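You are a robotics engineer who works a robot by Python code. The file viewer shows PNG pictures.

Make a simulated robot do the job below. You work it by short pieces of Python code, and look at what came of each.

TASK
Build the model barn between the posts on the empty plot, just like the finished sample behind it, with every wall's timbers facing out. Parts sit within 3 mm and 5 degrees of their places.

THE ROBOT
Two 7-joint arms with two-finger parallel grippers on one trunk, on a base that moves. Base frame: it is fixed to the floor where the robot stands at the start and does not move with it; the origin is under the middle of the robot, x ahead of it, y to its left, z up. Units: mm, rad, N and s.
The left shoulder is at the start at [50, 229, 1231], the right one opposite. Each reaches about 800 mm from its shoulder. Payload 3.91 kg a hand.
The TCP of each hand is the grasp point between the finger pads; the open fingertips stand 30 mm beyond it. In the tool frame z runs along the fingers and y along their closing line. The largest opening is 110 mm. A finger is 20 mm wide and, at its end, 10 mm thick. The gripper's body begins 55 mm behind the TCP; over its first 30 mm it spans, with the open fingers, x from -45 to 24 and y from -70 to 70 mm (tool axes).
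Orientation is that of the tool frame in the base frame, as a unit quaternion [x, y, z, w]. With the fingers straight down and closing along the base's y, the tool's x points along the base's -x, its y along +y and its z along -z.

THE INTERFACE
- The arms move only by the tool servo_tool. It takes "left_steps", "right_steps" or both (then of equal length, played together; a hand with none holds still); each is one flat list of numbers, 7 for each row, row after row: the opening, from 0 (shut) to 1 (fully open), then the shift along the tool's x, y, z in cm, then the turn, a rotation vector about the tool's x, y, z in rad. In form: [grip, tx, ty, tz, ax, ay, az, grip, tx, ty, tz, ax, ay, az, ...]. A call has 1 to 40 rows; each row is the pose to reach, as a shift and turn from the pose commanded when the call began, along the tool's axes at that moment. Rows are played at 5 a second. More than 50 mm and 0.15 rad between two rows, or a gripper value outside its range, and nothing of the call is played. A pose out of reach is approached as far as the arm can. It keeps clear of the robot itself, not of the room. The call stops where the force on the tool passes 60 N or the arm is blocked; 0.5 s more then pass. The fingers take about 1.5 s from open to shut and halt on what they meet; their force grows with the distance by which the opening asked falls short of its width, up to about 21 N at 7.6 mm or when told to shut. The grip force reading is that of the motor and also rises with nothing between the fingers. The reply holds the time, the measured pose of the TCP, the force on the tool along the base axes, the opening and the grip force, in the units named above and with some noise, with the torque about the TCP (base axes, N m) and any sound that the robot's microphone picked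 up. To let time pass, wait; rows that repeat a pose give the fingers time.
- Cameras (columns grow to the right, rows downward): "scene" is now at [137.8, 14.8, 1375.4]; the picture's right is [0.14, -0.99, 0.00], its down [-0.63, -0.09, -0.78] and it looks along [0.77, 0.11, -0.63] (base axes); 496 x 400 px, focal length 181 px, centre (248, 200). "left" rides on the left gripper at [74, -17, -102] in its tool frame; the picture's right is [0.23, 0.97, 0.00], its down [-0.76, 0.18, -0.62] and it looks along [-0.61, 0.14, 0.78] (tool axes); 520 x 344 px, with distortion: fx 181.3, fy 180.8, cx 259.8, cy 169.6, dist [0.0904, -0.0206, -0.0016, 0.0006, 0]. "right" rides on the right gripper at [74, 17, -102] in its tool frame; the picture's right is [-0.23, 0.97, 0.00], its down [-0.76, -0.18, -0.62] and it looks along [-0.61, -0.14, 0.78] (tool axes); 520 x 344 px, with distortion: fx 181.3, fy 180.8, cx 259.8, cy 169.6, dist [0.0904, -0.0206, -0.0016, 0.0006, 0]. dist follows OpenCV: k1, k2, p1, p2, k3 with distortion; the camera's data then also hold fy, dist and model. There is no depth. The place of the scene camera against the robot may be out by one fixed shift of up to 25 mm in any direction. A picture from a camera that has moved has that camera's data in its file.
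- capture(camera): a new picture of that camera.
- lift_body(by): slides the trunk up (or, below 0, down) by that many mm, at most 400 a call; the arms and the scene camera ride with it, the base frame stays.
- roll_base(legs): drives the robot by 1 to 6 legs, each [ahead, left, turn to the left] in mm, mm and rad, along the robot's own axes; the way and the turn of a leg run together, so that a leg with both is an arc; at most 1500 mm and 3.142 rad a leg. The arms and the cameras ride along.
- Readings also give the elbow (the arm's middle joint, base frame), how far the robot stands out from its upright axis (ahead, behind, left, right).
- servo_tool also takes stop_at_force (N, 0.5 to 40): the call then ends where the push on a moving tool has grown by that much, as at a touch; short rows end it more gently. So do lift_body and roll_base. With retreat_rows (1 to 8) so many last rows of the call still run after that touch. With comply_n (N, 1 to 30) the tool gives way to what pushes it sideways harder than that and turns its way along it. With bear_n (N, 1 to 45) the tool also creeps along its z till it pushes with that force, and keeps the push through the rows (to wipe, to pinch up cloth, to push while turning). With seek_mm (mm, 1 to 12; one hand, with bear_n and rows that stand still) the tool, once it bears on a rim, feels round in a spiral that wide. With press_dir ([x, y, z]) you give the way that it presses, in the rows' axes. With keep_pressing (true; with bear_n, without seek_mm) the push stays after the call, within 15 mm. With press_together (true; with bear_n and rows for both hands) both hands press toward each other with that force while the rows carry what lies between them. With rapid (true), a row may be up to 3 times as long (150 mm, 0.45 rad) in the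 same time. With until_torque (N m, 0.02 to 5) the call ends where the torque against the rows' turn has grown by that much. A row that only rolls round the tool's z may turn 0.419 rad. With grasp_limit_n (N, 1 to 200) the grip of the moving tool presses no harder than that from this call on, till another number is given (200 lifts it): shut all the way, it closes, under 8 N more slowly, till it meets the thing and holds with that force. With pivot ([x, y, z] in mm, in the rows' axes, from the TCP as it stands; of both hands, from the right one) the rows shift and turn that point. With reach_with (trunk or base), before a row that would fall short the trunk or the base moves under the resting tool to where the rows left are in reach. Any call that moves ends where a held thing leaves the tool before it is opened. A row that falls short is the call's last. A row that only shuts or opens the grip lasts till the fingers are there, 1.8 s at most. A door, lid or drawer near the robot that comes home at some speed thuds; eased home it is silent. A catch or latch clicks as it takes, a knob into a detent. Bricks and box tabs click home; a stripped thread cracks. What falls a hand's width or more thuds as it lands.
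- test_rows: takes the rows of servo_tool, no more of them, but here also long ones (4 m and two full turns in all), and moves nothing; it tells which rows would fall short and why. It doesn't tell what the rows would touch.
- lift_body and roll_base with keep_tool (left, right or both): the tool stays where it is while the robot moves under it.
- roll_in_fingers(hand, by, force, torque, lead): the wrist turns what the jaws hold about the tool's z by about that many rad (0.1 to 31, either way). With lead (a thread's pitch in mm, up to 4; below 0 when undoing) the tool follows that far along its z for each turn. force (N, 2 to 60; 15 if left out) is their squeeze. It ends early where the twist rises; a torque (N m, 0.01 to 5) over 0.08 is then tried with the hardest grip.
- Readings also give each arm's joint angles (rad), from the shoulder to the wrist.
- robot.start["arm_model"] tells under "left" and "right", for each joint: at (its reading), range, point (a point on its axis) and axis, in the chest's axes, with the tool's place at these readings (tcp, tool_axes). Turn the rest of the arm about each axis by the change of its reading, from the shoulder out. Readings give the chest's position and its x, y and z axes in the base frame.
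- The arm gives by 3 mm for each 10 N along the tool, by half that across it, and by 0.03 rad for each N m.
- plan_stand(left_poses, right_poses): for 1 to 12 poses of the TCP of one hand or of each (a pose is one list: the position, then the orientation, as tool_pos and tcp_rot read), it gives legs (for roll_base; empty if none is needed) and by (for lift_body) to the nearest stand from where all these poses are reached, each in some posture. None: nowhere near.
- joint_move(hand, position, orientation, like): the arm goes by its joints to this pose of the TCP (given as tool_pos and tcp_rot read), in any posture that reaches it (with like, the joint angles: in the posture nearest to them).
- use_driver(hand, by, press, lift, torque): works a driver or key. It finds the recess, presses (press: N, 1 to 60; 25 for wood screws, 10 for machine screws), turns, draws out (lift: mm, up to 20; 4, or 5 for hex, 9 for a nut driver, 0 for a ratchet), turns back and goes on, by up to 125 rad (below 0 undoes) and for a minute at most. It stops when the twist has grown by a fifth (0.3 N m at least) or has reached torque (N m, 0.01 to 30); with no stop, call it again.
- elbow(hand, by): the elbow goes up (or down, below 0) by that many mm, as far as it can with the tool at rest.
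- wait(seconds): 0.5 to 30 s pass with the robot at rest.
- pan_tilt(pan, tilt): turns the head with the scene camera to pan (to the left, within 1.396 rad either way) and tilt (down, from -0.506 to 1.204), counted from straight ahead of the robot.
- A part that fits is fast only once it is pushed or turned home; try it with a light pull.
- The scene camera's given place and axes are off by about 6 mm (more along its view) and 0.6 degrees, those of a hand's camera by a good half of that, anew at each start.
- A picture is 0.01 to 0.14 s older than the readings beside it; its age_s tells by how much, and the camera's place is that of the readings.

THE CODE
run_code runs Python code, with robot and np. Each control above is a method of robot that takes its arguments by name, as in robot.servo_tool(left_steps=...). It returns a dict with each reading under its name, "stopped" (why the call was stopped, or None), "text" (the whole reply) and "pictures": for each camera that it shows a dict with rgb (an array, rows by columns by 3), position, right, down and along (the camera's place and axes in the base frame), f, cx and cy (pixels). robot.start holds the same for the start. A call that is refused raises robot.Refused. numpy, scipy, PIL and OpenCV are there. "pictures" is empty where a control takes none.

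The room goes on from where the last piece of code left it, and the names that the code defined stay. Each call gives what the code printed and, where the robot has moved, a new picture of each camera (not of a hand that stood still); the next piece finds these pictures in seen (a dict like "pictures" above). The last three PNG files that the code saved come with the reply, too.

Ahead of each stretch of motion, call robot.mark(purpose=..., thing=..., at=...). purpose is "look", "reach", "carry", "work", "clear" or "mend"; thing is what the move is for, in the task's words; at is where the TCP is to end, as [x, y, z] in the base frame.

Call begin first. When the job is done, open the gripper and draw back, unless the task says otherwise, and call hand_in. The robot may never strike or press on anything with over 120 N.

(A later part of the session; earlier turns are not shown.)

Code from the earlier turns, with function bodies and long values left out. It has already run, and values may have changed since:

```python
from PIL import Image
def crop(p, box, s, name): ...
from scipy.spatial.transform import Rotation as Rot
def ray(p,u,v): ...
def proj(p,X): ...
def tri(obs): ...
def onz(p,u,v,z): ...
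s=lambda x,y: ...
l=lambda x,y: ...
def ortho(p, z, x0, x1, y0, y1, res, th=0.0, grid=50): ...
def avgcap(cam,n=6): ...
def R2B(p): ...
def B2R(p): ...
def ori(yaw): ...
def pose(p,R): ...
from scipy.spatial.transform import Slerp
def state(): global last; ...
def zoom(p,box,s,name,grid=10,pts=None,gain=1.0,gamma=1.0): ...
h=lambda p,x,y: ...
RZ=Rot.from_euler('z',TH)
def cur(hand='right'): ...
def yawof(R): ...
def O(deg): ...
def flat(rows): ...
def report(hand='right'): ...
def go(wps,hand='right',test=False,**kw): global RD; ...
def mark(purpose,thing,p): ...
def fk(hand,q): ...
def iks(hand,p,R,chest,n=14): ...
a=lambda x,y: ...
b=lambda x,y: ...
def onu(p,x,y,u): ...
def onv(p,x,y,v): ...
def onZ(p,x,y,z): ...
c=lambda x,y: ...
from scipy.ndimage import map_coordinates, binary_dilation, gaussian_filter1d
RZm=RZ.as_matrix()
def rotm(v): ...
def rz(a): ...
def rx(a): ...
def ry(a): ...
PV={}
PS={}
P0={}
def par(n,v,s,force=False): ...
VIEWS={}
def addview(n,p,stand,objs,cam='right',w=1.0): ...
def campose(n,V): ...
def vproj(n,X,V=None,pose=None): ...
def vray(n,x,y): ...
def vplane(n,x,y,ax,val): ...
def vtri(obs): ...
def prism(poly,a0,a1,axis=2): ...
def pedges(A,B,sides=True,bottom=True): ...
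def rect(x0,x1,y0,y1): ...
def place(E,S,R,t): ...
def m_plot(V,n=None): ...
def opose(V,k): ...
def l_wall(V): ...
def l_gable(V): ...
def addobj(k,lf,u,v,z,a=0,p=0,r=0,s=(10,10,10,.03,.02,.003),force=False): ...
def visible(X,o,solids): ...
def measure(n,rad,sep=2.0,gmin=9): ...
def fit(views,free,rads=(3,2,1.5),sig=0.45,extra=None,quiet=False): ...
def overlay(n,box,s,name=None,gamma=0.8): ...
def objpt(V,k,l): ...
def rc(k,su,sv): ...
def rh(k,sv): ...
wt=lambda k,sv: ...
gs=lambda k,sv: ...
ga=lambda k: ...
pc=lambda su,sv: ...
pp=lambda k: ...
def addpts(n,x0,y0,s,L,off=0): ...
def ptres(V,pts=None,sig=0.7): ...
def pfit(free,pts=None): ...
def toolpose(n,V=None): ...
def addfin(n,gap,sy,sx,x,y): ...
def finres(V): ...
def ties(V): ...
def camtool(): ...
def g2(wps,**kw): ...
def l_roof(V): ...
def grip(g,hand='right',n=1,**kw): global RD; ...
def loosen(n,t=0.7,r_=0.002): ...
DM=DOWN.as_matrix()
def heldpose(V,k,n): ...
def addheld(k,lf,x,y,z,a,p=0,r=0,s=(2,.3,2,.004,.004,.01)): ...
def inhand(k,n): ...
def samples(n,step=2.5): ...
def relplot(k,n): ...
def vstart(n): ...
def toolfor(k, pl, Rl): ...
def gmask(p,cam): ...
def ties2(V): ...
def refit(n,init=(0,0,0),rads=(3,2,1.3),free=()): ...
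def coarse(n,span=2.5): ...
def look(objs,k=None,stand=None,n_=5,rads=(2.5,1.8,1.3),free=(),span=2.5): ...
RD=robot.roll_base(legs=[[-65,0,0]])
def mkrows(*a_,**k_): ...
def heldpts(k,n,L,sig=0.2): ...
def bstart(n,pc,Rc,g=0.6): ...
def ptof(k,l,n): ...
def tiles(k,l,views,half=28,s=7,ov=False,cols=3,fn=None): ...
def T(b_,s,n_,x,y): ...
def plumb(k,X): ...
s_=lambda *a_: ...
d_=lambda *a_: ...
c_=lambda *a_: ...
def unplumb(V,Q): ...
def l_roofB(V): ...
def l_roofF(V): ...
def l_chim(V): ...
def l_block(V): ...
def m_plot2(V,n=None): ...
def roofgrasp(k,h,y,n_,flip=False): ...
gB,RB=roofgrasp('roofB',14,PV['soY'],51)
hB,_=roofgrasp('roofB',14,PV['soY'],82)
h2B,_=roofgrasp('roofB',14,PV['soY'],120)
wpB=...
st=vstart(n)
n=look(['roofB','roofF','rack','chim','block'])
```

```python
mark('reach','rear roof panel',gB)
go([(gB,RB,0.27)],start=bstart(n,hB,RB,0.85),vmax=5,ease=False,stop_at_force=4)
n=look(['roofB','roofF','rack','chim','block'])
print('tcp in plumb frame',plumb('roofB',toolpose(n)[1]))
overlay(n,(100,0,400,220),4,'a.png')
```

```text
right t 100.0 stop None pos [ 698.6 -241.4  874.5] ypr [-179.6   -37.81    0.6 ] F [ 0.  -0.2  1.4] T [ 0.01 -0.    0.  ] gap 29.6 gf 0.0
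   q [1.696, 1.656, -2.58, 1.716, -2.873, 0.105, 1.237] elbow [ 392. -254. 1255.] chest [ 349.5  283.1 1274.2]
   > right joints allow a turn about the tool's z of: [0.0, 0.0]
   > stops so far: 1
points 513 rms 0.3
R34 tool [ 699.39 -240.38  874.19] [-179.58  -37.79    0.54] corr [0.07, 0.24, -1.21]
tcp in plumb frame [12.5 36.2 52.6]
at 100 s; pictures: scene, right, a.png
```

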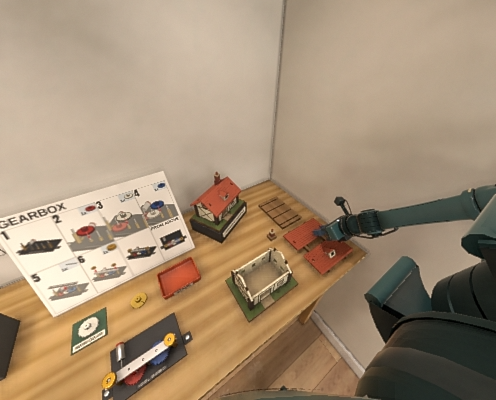

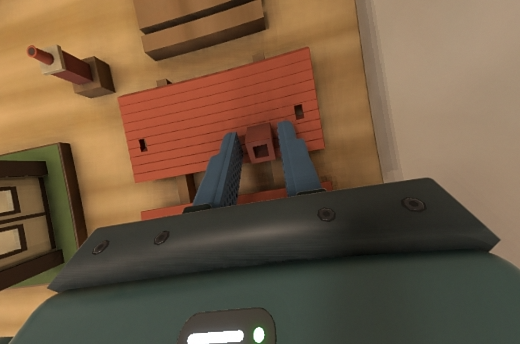

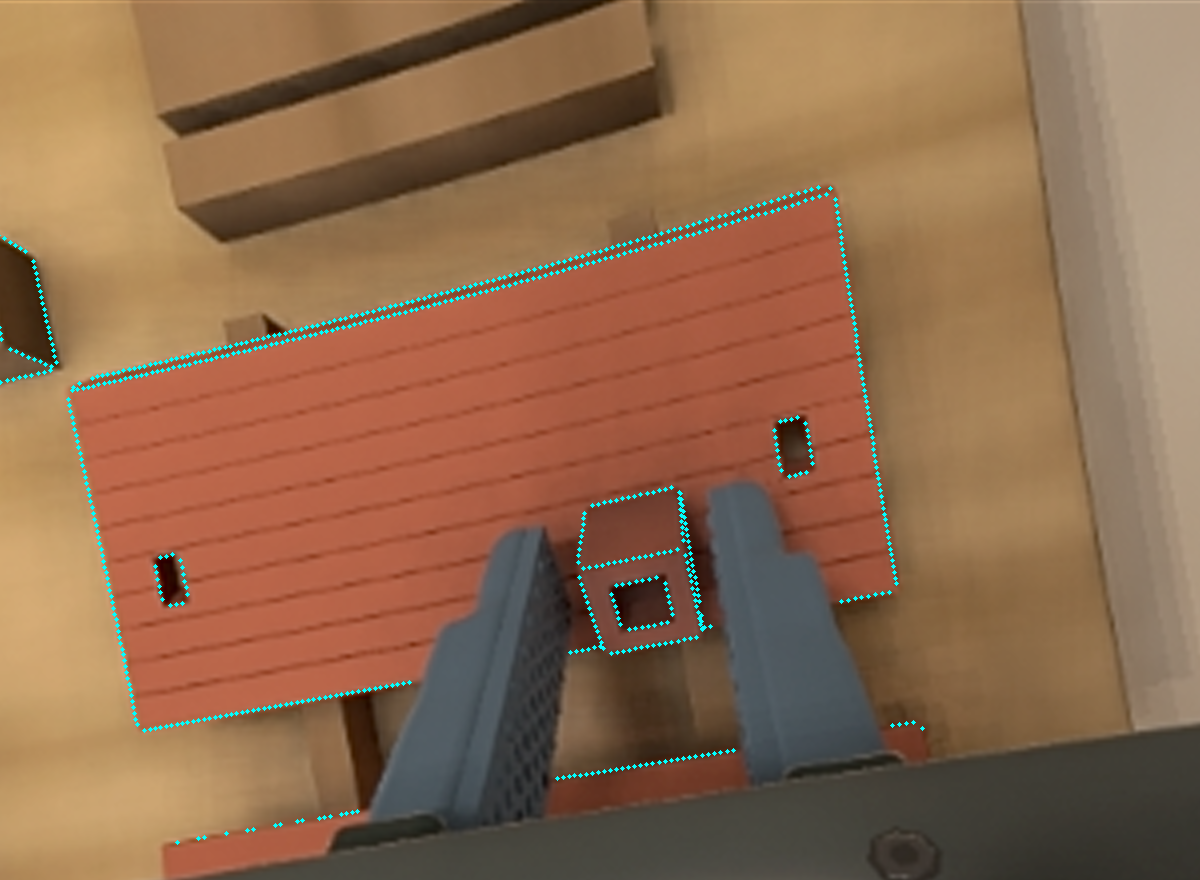

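```python
RB2=RZ*Rot.from_euler('y',2.0,degrees=True)*RZ.inv()*RB; print(yawof(RB2))
gB2,_=roofgrasp('roofB',14.5,PV['soY'],50)
go([(gB2,RB2,0.27)],start=vstart(n),vmax=2,ease=False,test=True)
Rm=Slerp([0,1],Rot.concatenate([RB2,O(-179.7)]))
go([(gB2,RB2,0.27),(gB2+[0,0,30],RB2,0),([704,-215,990],Rm([0.6])[0],0),([704,-140,1025],O(-179.7),0),([704,19,1015],O(-179.7),0),([704,19,963],O(-179.7),0)],start=vstart(n),vmax=20,wmax=0.07,blend=12,test=True)
```

```text
[-179.59  -36.19    0.28]
2 rows: every row is in reach
26 rows: every row is in reach
at 100 s; pictures: scene
```

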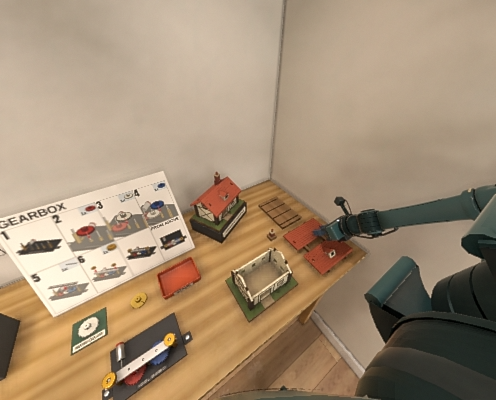

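```python
gB2,_=roofgrasp('roofB',14,PV['soY'],50.5)
go([(gB2,RB2,0.27)],start=bstart(n,gB,RB,0.2),vmax=2,ease=False,stop_at_force=4)
n=look(['roofB','roofF','rack','chim','block'])
print('tcp in plumb frame',plumb('roofB',toolpose(n)[1]))
```

```text
right t 100.8 stop None pos [ 698.8 -240.   871.2] ypr [-179.75  -36.38    0.05] F [-0.8 -0.7  0.6] T [ 0.03 -0.02  0.02] gap 29.6 gf 0.1
   q [1.62, 1.628, -2.517, 1.71, -2.808, 0.115, 1.197] elbow [ 401. -258. 1257.] chest [ 349.5  283.1 1274.2]
   > right joints allow a turn about the tool's z of: [1.92, -4.189]
   > stops so far: 1
points 527 rms 0.31
R35 tool [ 700.03 -239.58  870.4 ] [-179.58  -36.39    0.31] corr [1.5, -0.2, 0.14]
tcp in plumb frame [14.3 35.4 49.3]
at 101 s; pictures: scene, right
```

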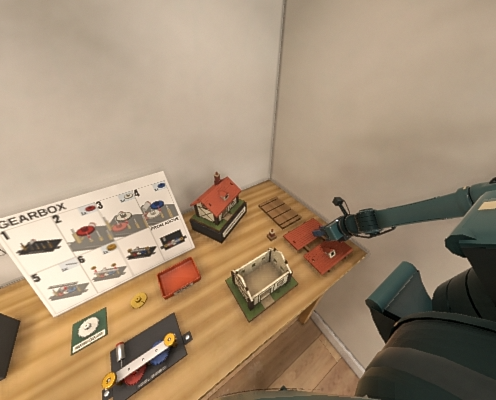

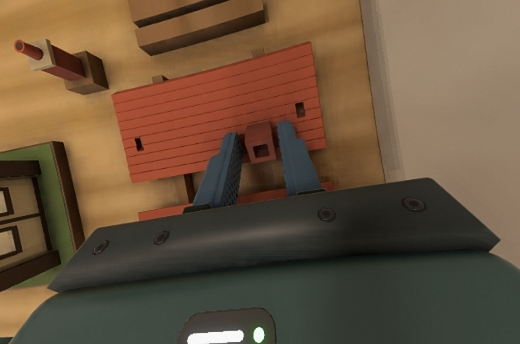

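```python
grip(0.0)
n=look(['roofB','roofF','rack','chim','block'],free=['roofB.'])
t_,e_=inhand('roofB',n); print(t_,np.degrees(e_))
addheld('hRB',l_roofB,*t_,*e_,s=(1.5,1.5,1.5,.02,.03,.03))
mark('carry','rear roof panel',[700,-235,905])
st=vstart(n)
go([(st[0]+[0,3,32],RZ*Rot.from_euler('y',2.0,degrees=True)*RZ.inv()*st[1],0)],start=st,vmax=10)
n=look(['hRB','roofF','rack','chim','block'],free=['hRB.'])
print(np.degrees([PV['hRB.'+k] for k in 'apr']))
overlay(n,(0,0,400,220),3.2,'a.png')
```

```text
right t 101.6 stop None pos [ 698.8 -240.   871.3] ypr [-179.51  -36.55    0.35] F [ 0.2  0.5 -0.7] T [-0.02  0.01  0.02] gap 19.3 gf 20.8
   q [1.62, 1.628, -2.519, 1.71, -2.81, 0.117, 1.197] elbow [ 401. -258. 1257.] chest [ 349.5  283.1 1274.2]
   > right joints allow a turn about the tool's z of: [1.92, -4.189]
   > stops so far: 1
points 512 rms 0.28
roofB.u 742.07(0.18), roofB.v -202.56(0.45), roofB.z 839.90(0.39), roofB.a 3.1427(0.0020), roofB.p 0.0017(0.0018), roofB.r 0.0004(0.0017)
R36 tool [ 700.21 -238.92  869.55] [-179.69  -36.4     0.31] corr [1.6, 0.22, -0.84]
[-16.17599277 -36.10502387 -48.86893755] [ -0.23544347 -36.30378566   0.29048695]
right t 103.4 stop None pos [ 699.4 -237.9  901.7] ypr [-179.66  -34.35    0.29] F [ 0.4  0.5 -1.6] T [-0.03  0.02 -0.01] gap 19.2 gf 21.5
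   q [1.269, 1.698, -2.061, 1.798, -2.175, 0.22, 0.557] elbow [ 381. -254. 1274.] chest [ 349.6  283.  1274.2]
   > right joints allow a turn about the tool's z of: [2.618, -4.363]
   > stops so far: 1
points 472 rms 0.24
hRB.u -16.21(0.09), hRB.v -35.61(0.11), hRB.z -48.51(0.18), hRB.a -0.0036(0.0017), hRB.p -0.6330(0.0037), hRB.r 0.0040(0.0035)
R37 tool [ 699.94 -236.04  901.96] [-179.6   -34.37    0.26] corr [-0.42, -0.66, -1.04]
[ -0.20601966 -36.26973667   0.23142259]
at 103 s; pictures: scene, right, a.png
```

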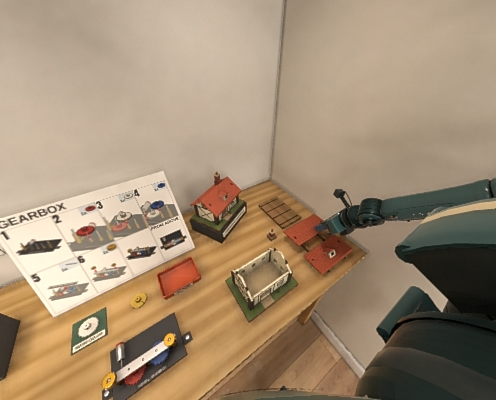

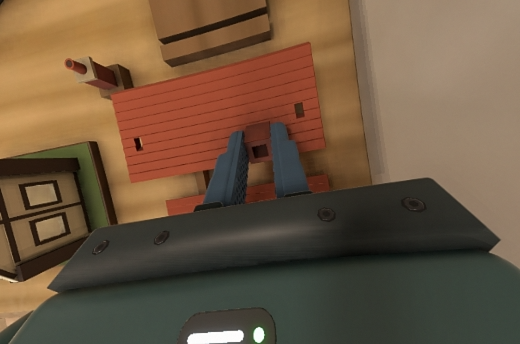

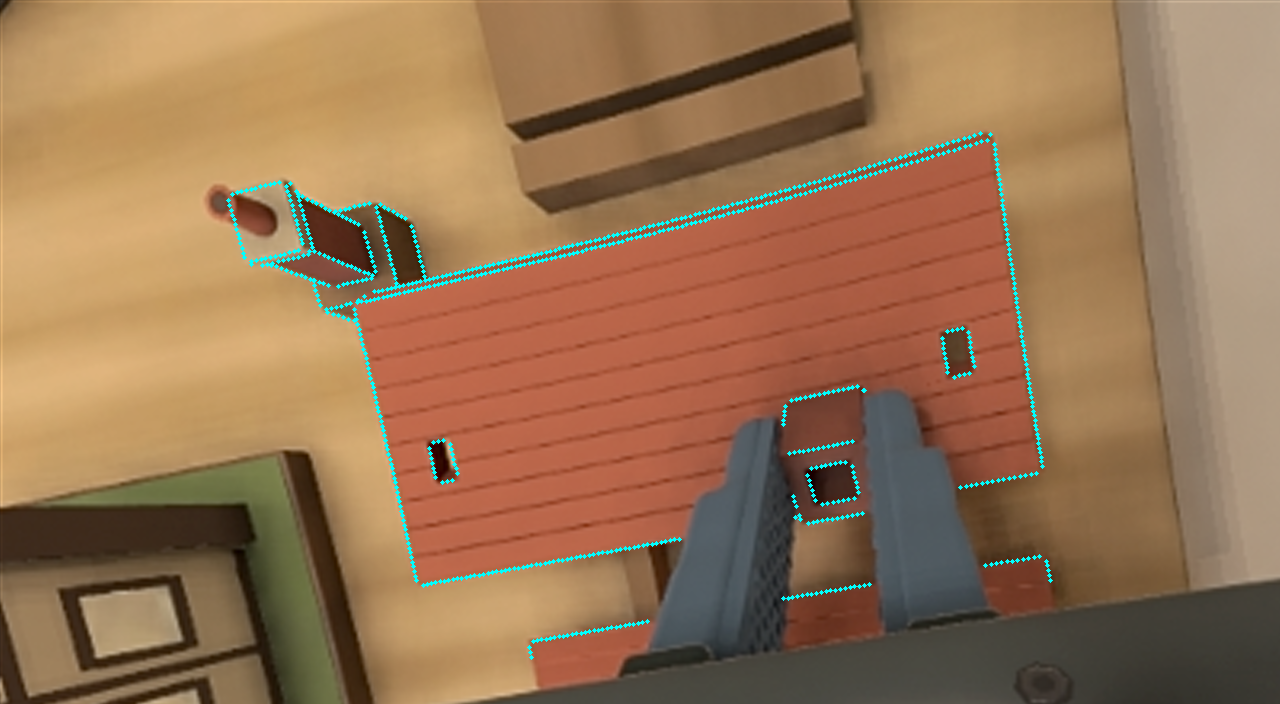

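```python
th_=np.arctan((PV['gabHa']-PV['gabHs'])/PV['gabW']); print(np.degrees(th_))
RlB=rz(np.pi)@ry(-th_); oU=PV['pegY']+PV['hoX']*np.cos(th_); oZ=PV['gabHa']-oU*np.tan(th_)+PV['rfT']/np.cos(th_); print(oU,oZ)
p,R=toolfor('hRB',[oU+0.3,0,oZ+18],RlB); print(p,yawof(R))
st=vstart(n); Rm=Slerp([0,1],Rot.concatenate([st[1],R]))
wp=[([701,-222,965],Rm([0.5])[0],0),([p[0],-165,p[2]+28],R,0),(p+[0,0,22],R,0),(p,R,0)]
go(wp,start=st,vmax=22,wmax=0.08,blend=15,test=True)
mark('carry','rear roof panel',p)
go(wp,start=st,vmax=22,wmax=0.08,blend=15)
BARN=['plot','gR','gL','wB','wF']
n=look(BARN+['roofF','hRB'],'hRB',free=['hRB.'])
overlay(n,(60,0,460,220),3.2,'a.png'); zoom(VIEWS[n]['p'],(60,0,460,220),3.2,'b.png',gamma=0.8)
```

```text
38.161231141653175
32.86747837548886 83.86931645508105
[704.88295636  20.00136604 981.33928584] [-179.63    1.89    0.18]
21 rows: every row is in reach
right t 108.0 stop None pos [705.2  19.1 982.7] ypr [-179.8     1.9     0.43] F [ 0.5 -0.1 -1.6] T [ 0.02 -0.04 -0.02] gap 19.2 gf 21.5
   q [1.328, 1.162, -1.653, 2.136, -1.785, 1.381, 1.002] elbow [ 541. -221. 1235.] chest [ 350.1  284.7 1272.3]
   > right joints allow a turn about the tool's z of: [1.92, -4.014]
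   > stops so far: 1
points 535 rms 0.2
hRB.u -16.31(0.09), hRB.v -35.77(0.10), hRB.z -48.73(0.18), hRB.a -0.0044(0.0017), hRB.p -0.6331(0.0034), hRB.r 0.0062(0.0036)
R38 tool [704.22  20.44 981.22] [-179.63    1.97    0.41] corr [-1.05, -0.55, -0.71]
  held in plot [ 32.53   0.81 101.65] [-179.87  -38.24   -0.16]
at 108 s; pictures: scene, right, a.png, b.png
```

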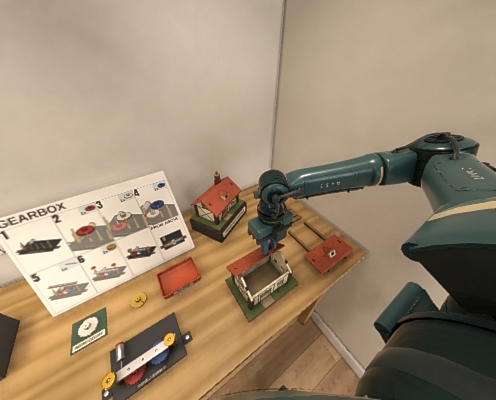

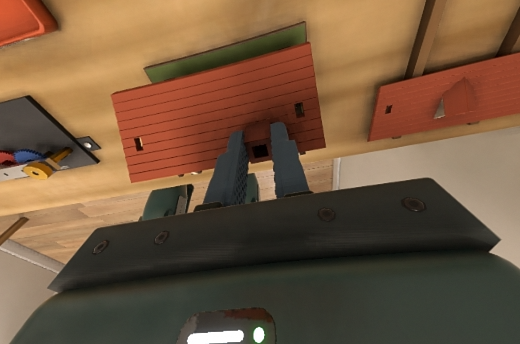

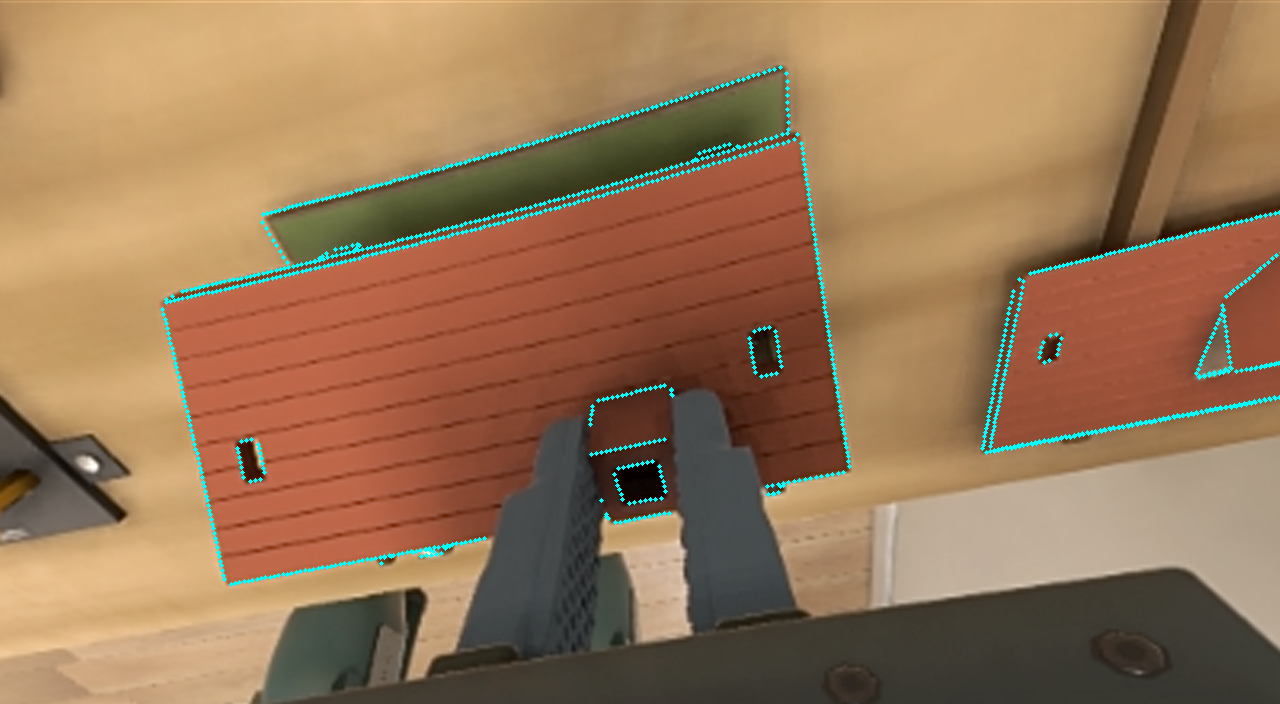

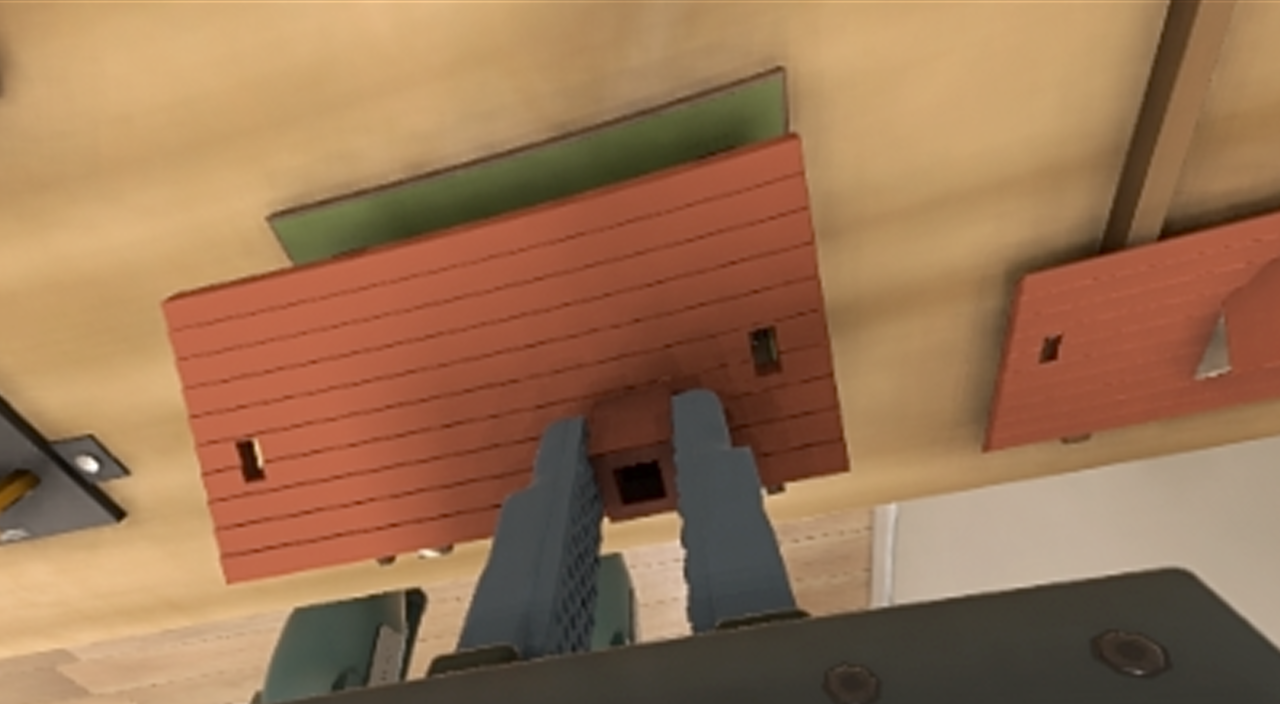

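```python
Image.fromarray(np.vstack([np.hstack([zoom(VIEWS[n]['p'],b_,9,None,gamma=0.55),overlay(n,b_,9,gamma=0.55)]) for b_ in [(135,55,205,100),(255,12,325,57),(165,160,235,185),(275,140,345,165)]])).save('a.png')
def addscene(nm,objs,n_=8):
    addview(nm,avgcap('scene',n_),None,objs,cam='scene',w=0.5); VIEWS[nm]['mask']=np.zeros((400,496),bool)
    im=VIEWS[nm]['p']['rgb'].astype(int); VIEWS[nm]['mask']=binary_dilation((im[...,2]>im[...,0]+4)&(im[...,2]>25),iterations=2)
    for k in 'xyz': PS[nm+'.t'+k]=1.0
R_,t_=heldpose(PV,'hRB',n); e_=Rot.from_matrix(R_).as_euler('ZYX')
addobj('roofH',l_roofB,*t_,*e_,s=(2,2,1,.004,.004,.004),force=True)
addscene('S38',BARN+['roofF','roofH','chim','block'])
overlay('S38',(200,215,360,335),8,'b.png')
```

```text
at 108 s; pictures: a.png, b.png
```

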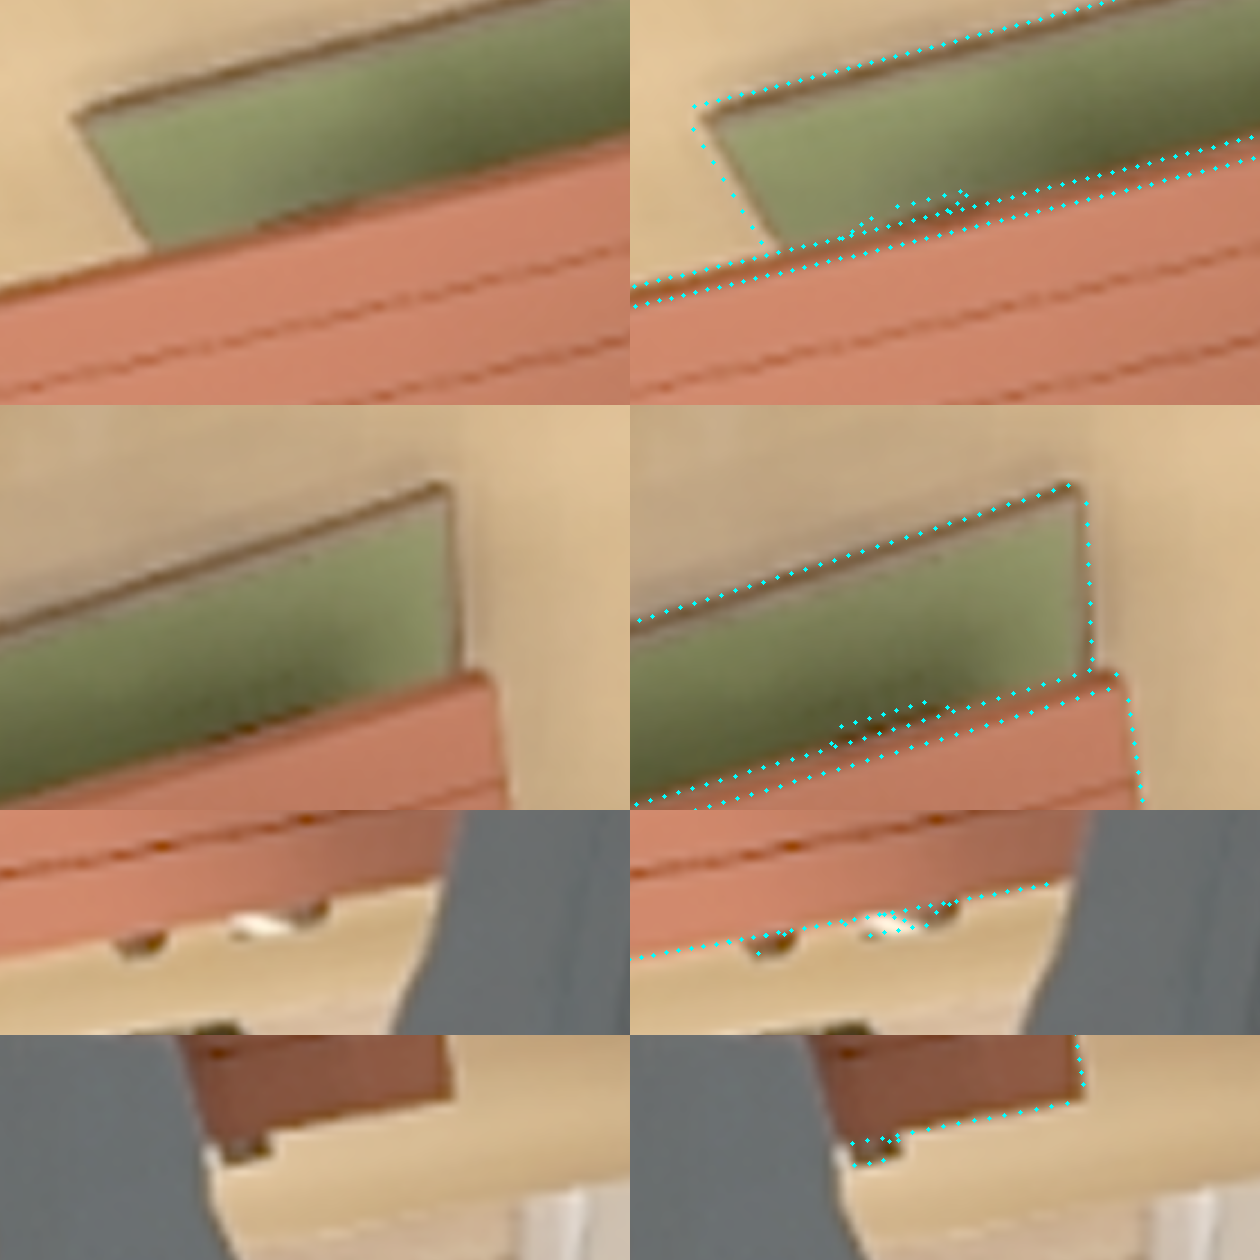

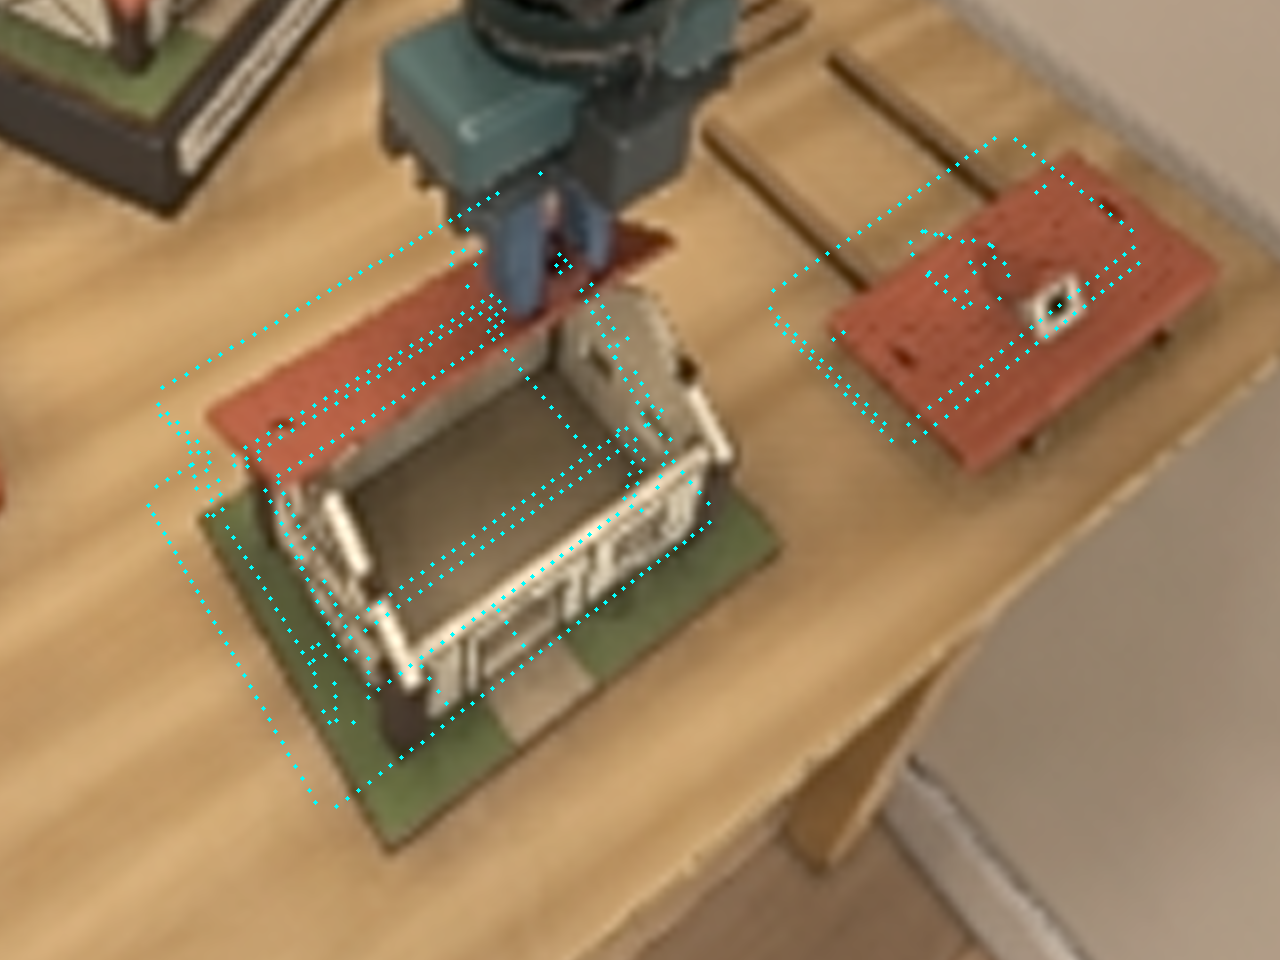

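```python
def worldpts(n,L,sig=0.3):
    return lambda V: np.concatenate([(vproj(n,objpt(V,k,lambda V_:l),V)[0]-xy)/sig for k,l,xy in L])
A_=np.array
L38=[('plot',(52,77,0),A_([135,55])+A_([258,226])/9),('plot',(52,63,0),A_([135,55])+A_([360,199])/9),('plot',(52,-63,0),A_([255,12])+A_([205,337])/9),('plot',(52,-77,0),A_([255,12])+A_([315,303])/9),
     ('gL',(0,-29.2,90.3),A_([165,160])+A_([143,147])/9),('gR',(0,29.2,90.3),A_([275,140])+A_([248,128])/9)]
ex=worldpts(n,L38); print((ex(PV)*.3).round(1))
keep=VIEWS[n]['objs']; VIEWS[n]['objs']=['roofF','hRB']
fit([n],[n+'.'],rads=(1.5,1.3),extra=ex,quiet=True); print((ex(PV)*.3).round(1),toolpose(n)[1],relplot('hRB',n)); VIEWS[n]['objs']=keep
sp=[]
for o,x,y in [(('plot',lambda V:(-V['plF'],V['plV'],0)),390,850),(('plot',lambda V:(-V['plF'],-V['plV'],0)),781,543),(('plot',lambda V:(V['plU'],V['plV'],0)),197,517),(rc('roofF',1,1),829,322),(rc('roofF',1,-1),1072,152),(rh('roofF',1),904,356),(rh('roofF',-1),1110,211),(ga('gL'),333,497),(gs('gL',-1),412,683),(gs('gR',1),725,455)]:
    sp.append(('S38',o,200+x/8,215+y/8))
pfit(['scene.'],sp)
VIEWS['S38']['objs']=BARN+['roofF']
VIEWS['S38']['mask'][215:255,245:295]=True
VIEWS['S38']['objs']=BARN+['roofF','roofH']
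fit(['S38'],['scene.','roofH.'],rads=(1.5,1.2,1.0))
def inplot(k):
    R,t=opose(PV,k); Z=rz(PV['plot.a']); return (Z.T@(t-[PV['plot.u'],PV['plot.v'],PV['plot.z']])).round(2), np.degrees(Rot.from_matrix(Z.T@R).as_euler('ZYX')).round(2)
print(inplot('roofH'))
overlay('S38',(200,215,360,335),8,'b.png')
```

```text
[-0.8 -1.8 -1.5 -1.3 -1.1 -1.3 -0.6 -1.3 -2.  -0.9 -1.  -0.6]
points 464 rms 0.2
[ 0.6 -0.2 -0.2  0.2 -0.5 -0.  -0.1 -0.  -0.3 -0.1 -0.1 -0.2] [705.76074411  21.47283492 981.84596522] (array([ 34.18,   1.64, 102.17]), array([179.79, -38.27,   0.05]))
pt rms px 0.3274528226498084
scene.tx -16.626, scene.rx 0.005, scene.ty -1.710, scene.ry -0.014, scene.tz 8.613, scene.rz -0.004, scene.f 0.030
points 179 rms 0.28
roofH.u 718.55(1.24), roofH.v 56.67(2.00), roofH.z 932.21(0.98), roofH.a -3.1339(0.0040), roofH.p -0.6675(0.0040), roofH.r -0.0029(0.0040), scene.tx -15.76(4.15), scene.rx 0.0076(0.0080), scene.ty 2.69(5.05), scene.ry -0.0134(0.0057), scene.tz 12.61(2.86), scene.rz -0.0054(0.0045), scene.f 0.04(0.30)
(array([ 32.46,   0.81, 101.65]), array([-179.87,  -38.24,   -0.17]))
at 108 s; pictures: b.png
```

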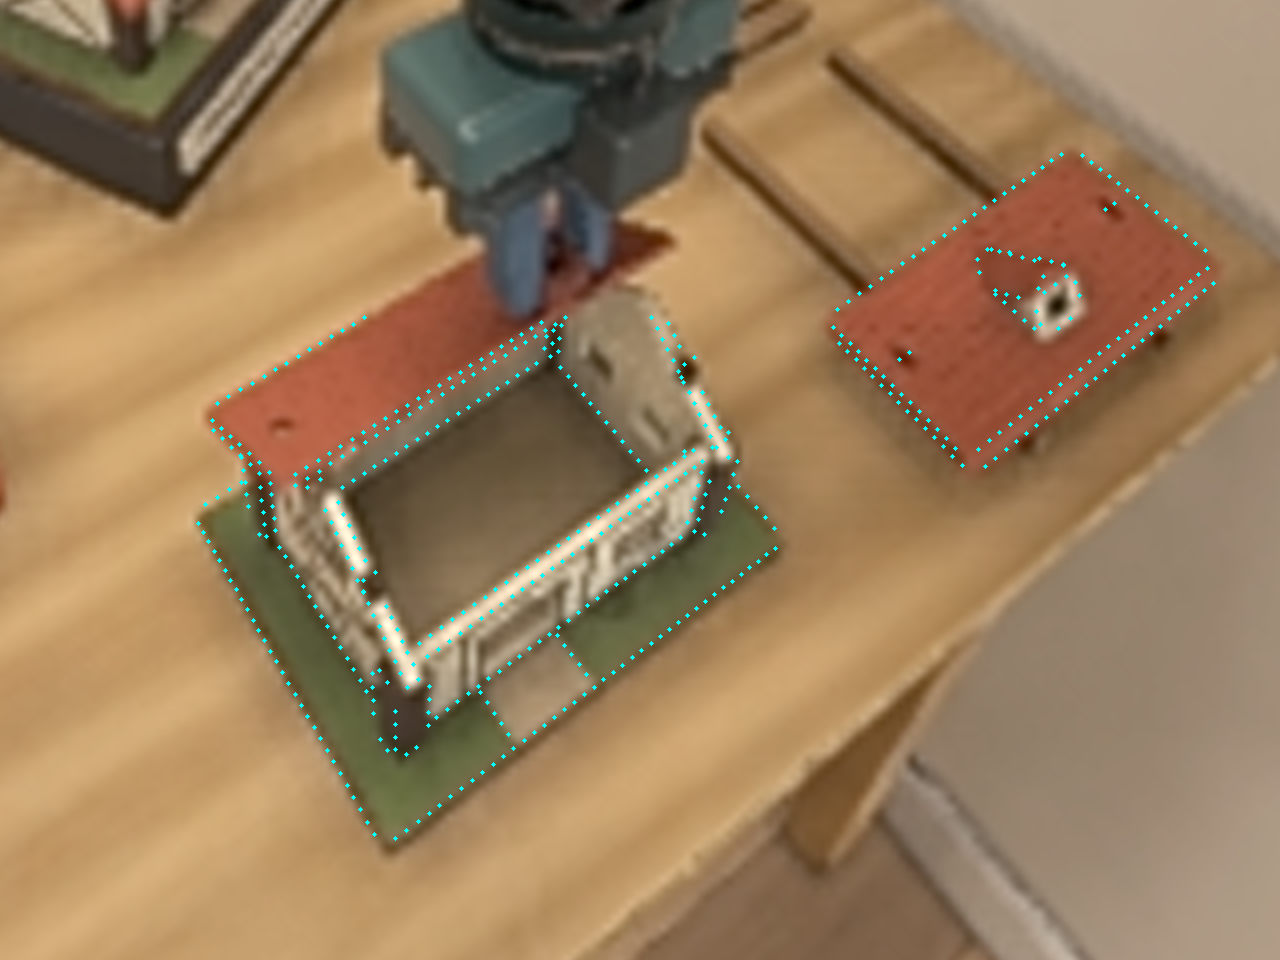

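```python
PV['plU']=P0['plU']=66; PV['plV']=P0['plV']=94.3
for n_ in ('R18','R19','R20'): VIEWS[n_]['mask']=gmask(VIEWS[n_]['p'],'right')
fit(['R18','R19','R20'],['R18.','R19.','R20.','plU','plV'],rads=(1.8,1.3,1.0))
fit([n],[n+'.'],rads=(1.5,1.2),extra=ex,quiet=True); print((ex(PV)*.3).round(1),toolpose(n)[1],relplot('hRB',n))
fit([n],[n+'.'],rads=(1.5,1.2),quiet=True); print((ex(PV)*.3).round(1),toolpose(n)[1],relplot('hRB',n))
Image.fromarray(np.vstack([np.hstack([zoom(VIEWS[n]['p'],b_,9,None,gamma=0.55),overlay(n,b_,9,gamma=0.55)]) for b_ in [(135,55,205,100),(255,12,325,57),(165,160,235,185),(275,140,345,165)]])).save('a.png')
```

```text
points 1811 rms 0.22
plU 67.11(0.08), plV 95.03(0.16)
points 552 rms 0.2
[ 0.5 -0.4 -0.3 -0.  -0.5 -0.2 -0.1 -0.2 -0.4 -0.2 -0.1 -0.2] [705.64905304  21.41878781 981.83339105] (array([ 34.04,   1.61, 102.17]), array([179.83, -38.29,   0.02]))
points 552 rms 0.18
[ 0.4 -0.6 -0.4 -0.1 -0.8 -0.2 -0.4 -0.3 -0.7 -0.5 -0.6 -0.4] [705.34067758  20.8625851  982.07003932] (array([ 33.81,   1.15, 102.5 ]), array([179.92, -38.2 ,  -0.13]))
at 108 s; pictures: a.png
```

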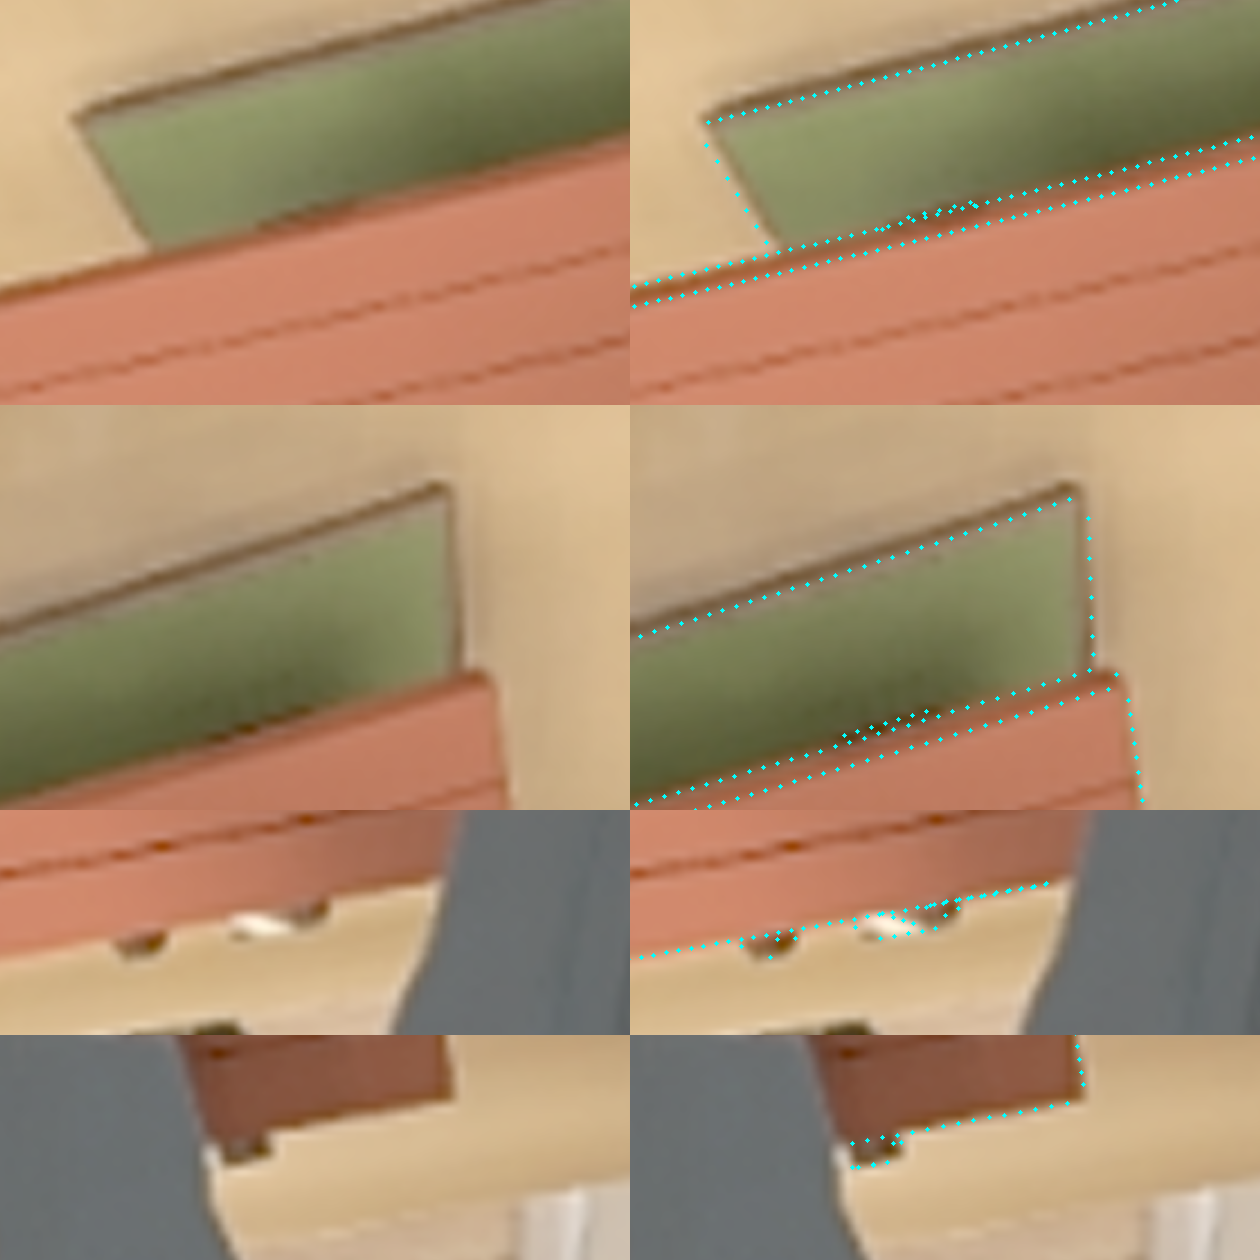

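```python
st=bstart(n,p,R,0.85)
p1,R=toolfor('hRB',[oU+0.15,-0.05,oZ+14.5],RlB); p,R=toolfor('hRB',[oU+0.15,-0.05,oZ-2],RlB)
mark('carry','rear roof panel',p)
go([(p1,R,0),(p,R,0)],start=st,vmax=1.3,blend=0.5,ease=False,stop_at_force=3)
n=look(BARN+['roofF','hRB'],'hRB',free=['hRB.'])
print(oZ)
zoom(VIEWS[n]['p'],(90,0,350,200),5,'a.png',gamma=0.7)
```

```text
right t 111.9 stop stopped in row 16 (right hand): the force on the tool changed by as much as was asked; the commanded pose now lies on the row's line, as far along as the tool got pos [705.7  18.1 963.9] ypr [-179.8     1.58    0.26] F [ 1.3  0.4 -0.1] T [-0.01 -0.07  0.02] gap 19.2 gf 21.3
   q [1.29, 1.155, -1.67, 2.122, -1.834, 1.342, 1.007] elbow [ 539. -220. 1228.] chest [ 349.9  284.8 1272.3]
   > right joints allow a turn about the tool's z of: [1.92, -4.014]
   > stops so far: 1
   > stopped in row 16 (right hand): the force on the tool changed by as much as was asked; the commanded pose now lies on the row's line, as far along as the tool got
points 724 rms 0.24
hRB.u -16.32(0.09), hRB.v -35.80(0.10), hRB.z -48.63(0.18), hRB.a -0.0045(0.0017), hRB.p -0.6337(0.0035), hRB.r 0.0075(0.0035)
R39 tool [703.07  18.89 962.47] [-179.59    1.64    0.1 ] corr [-2.67, -0.93, -2.42]
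  held in plot [31.65 -0.95 82.9 ] [179.93 -37.94   0.29]
83.86931645508105
at 112 s; pictures: scene, right, a.png
```

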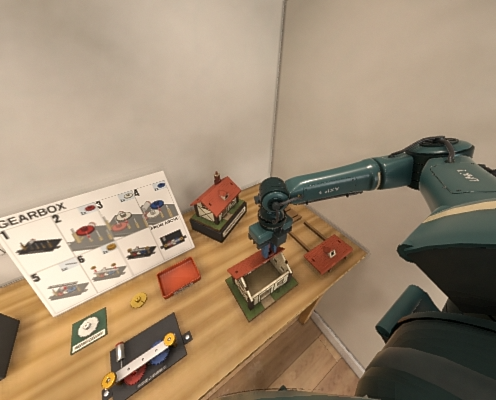

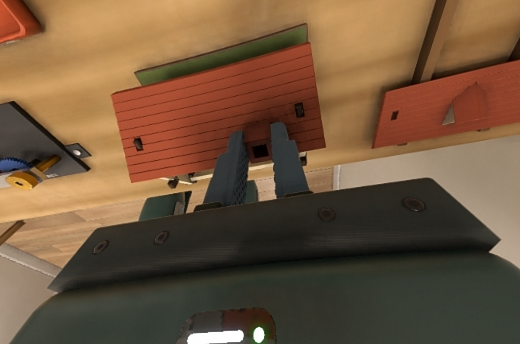

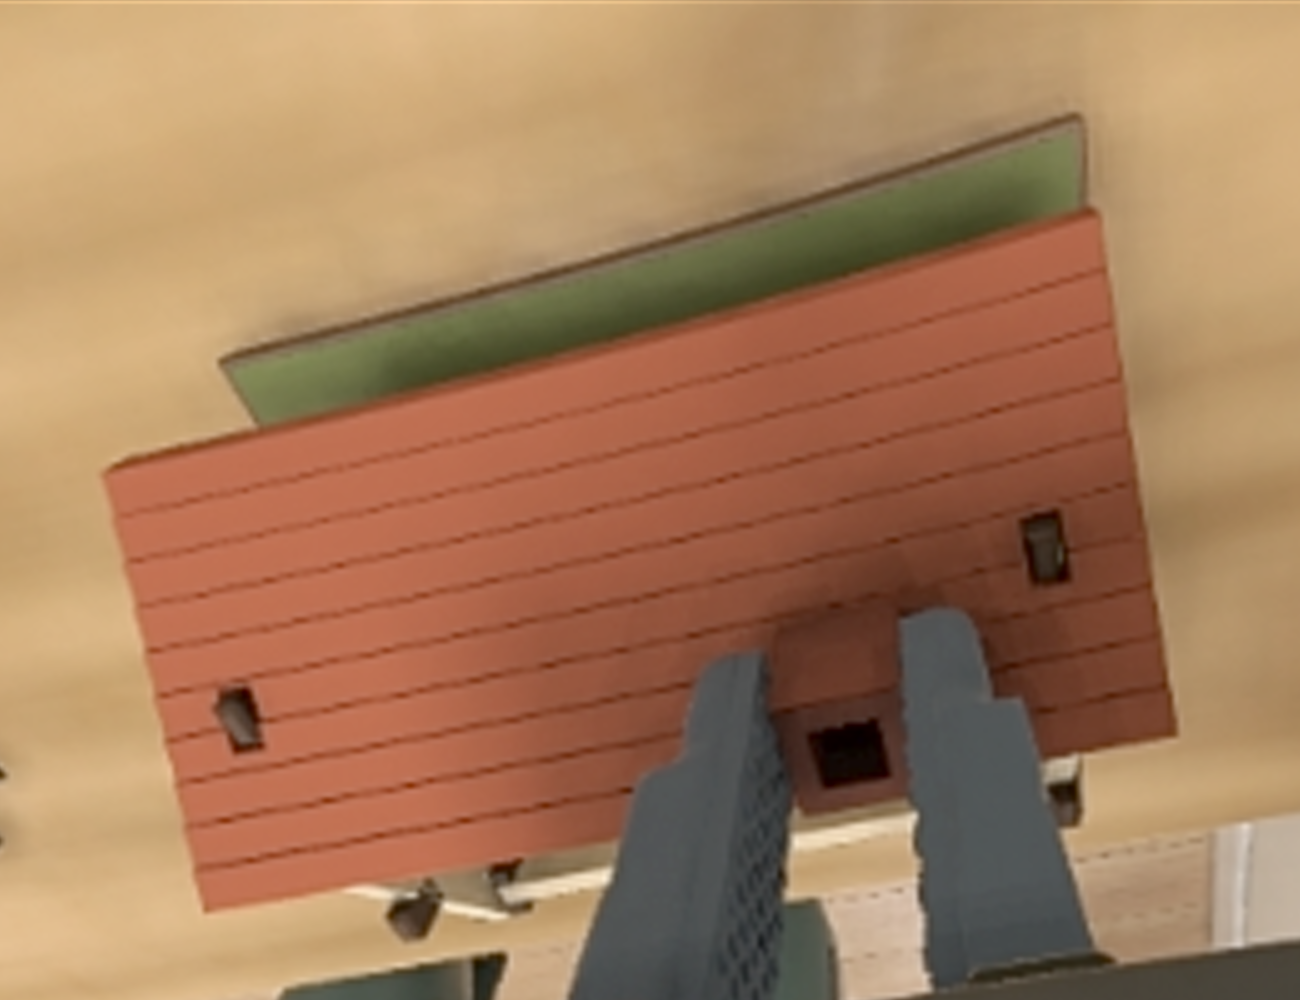

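```python
refit(n,(0,0,0),rads=(1.5,1.2)); print(relplot('hRB',n))
Z_=rz(PV['plot.a']); tB=Z_@[oU+0.4,0,oZ]+[PV['plot.u'],PV['plot.v'],PV['plot.z']]
addobj('rB',l_roofB,*tB,a=np.pi+PV['plot.a'],p=-th_,s=(1.5,1,1.5,.006,.01,.006),force=True)
gF,RF=roofgrasp('roofF',-13,0,29.5,True); hF,_=roofgrasp('roofF',-13,0,60,True); h2F,_=roofgrasp('roofF',-13,0,100,True); print(gF,hF,h2F,yawof(RF))
st=camtool(); Rm=Slerp([0,1],Rot.concatenate([st[1],RF]))
wp=[(st[0]+[0,0,45],st[1],0.3),([700,-110,1000],Rm([0.45])[0],0.38),(h2F,RF,0.38),(hF,RF,0.38)]
go(wp+[(gF,RF,0.38)],start=st,vmax=26,wmax=0.1,blend=18,test=True)
mark('clear','rear roof panel',wp[0][0])
grip(0.28)
mark('reach','front roof panel',hF)
go(wp,start=camtool(),vmax=26,wmax=0.1,blend=18)
n=look(['roofF','rB']+BARN)
overlay(n,(0,0,460,220),2.8,'a.png')
```

```text
points 700 rms 0.27
R39 tool [704.57  19.44 964.38] [-179.76    1.54    0.2 ] corr [-1.39, -0.78, -0.41]
(array([33.34, -0.38, 84.89]), array([179.83, -37.85,   0.17]))
[ 641.76150762 -204.50261998  871.83687654] [ 660.61403134 -204.37428863  895.81219469] [ 685.33865261 -204.20598521  927.25523489] [-179.58   38.18   -0.31]
18 rows: every row is in reach
right t 112.5 stop None pos [705.3  18.3 963.9] ypr [-179.69    2.04    0.33] F [0.9 0.4 0.8] T [-0.    0.02  0.01] gap 30.5 gf 0.0
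   q [1.29, 1.155, -1.669, 2.119, -1.826, 1.342, 1.0] elbow [ 539. -220. 1228.] chest [ 350.   284.8 1272.3]
   > right joints allow a turn about the tool's z of: [1.92, -4.014]
   > stops so far: 1
right t 116.1 stop None pos [ 660.9 -206.7  897.4] ypr [-179.44   38.3    -0.58] F [-0.1  0.1  0.4] T [ 0.04 -0.04  0.04] gap 41.7 gf 0.1
   q [1.175, 1.173, -1.777, 1.295, -1.485, 1.641, 0.117] elbow [ 530. -220. 1214.] chest [ 348.9  284.6 1270.2]
   > right joints allow a turn about the tool's z of: [2.793, -2.967]
   > stops so far: 1
points 386 rms 0.35
R40 tool [ 661.51 -205.66  897.52] [-179.32   38.16   -0.53] corr [0.03, -0.55, 0.38]
at 116 s; pictures: scene, right, a.png
```

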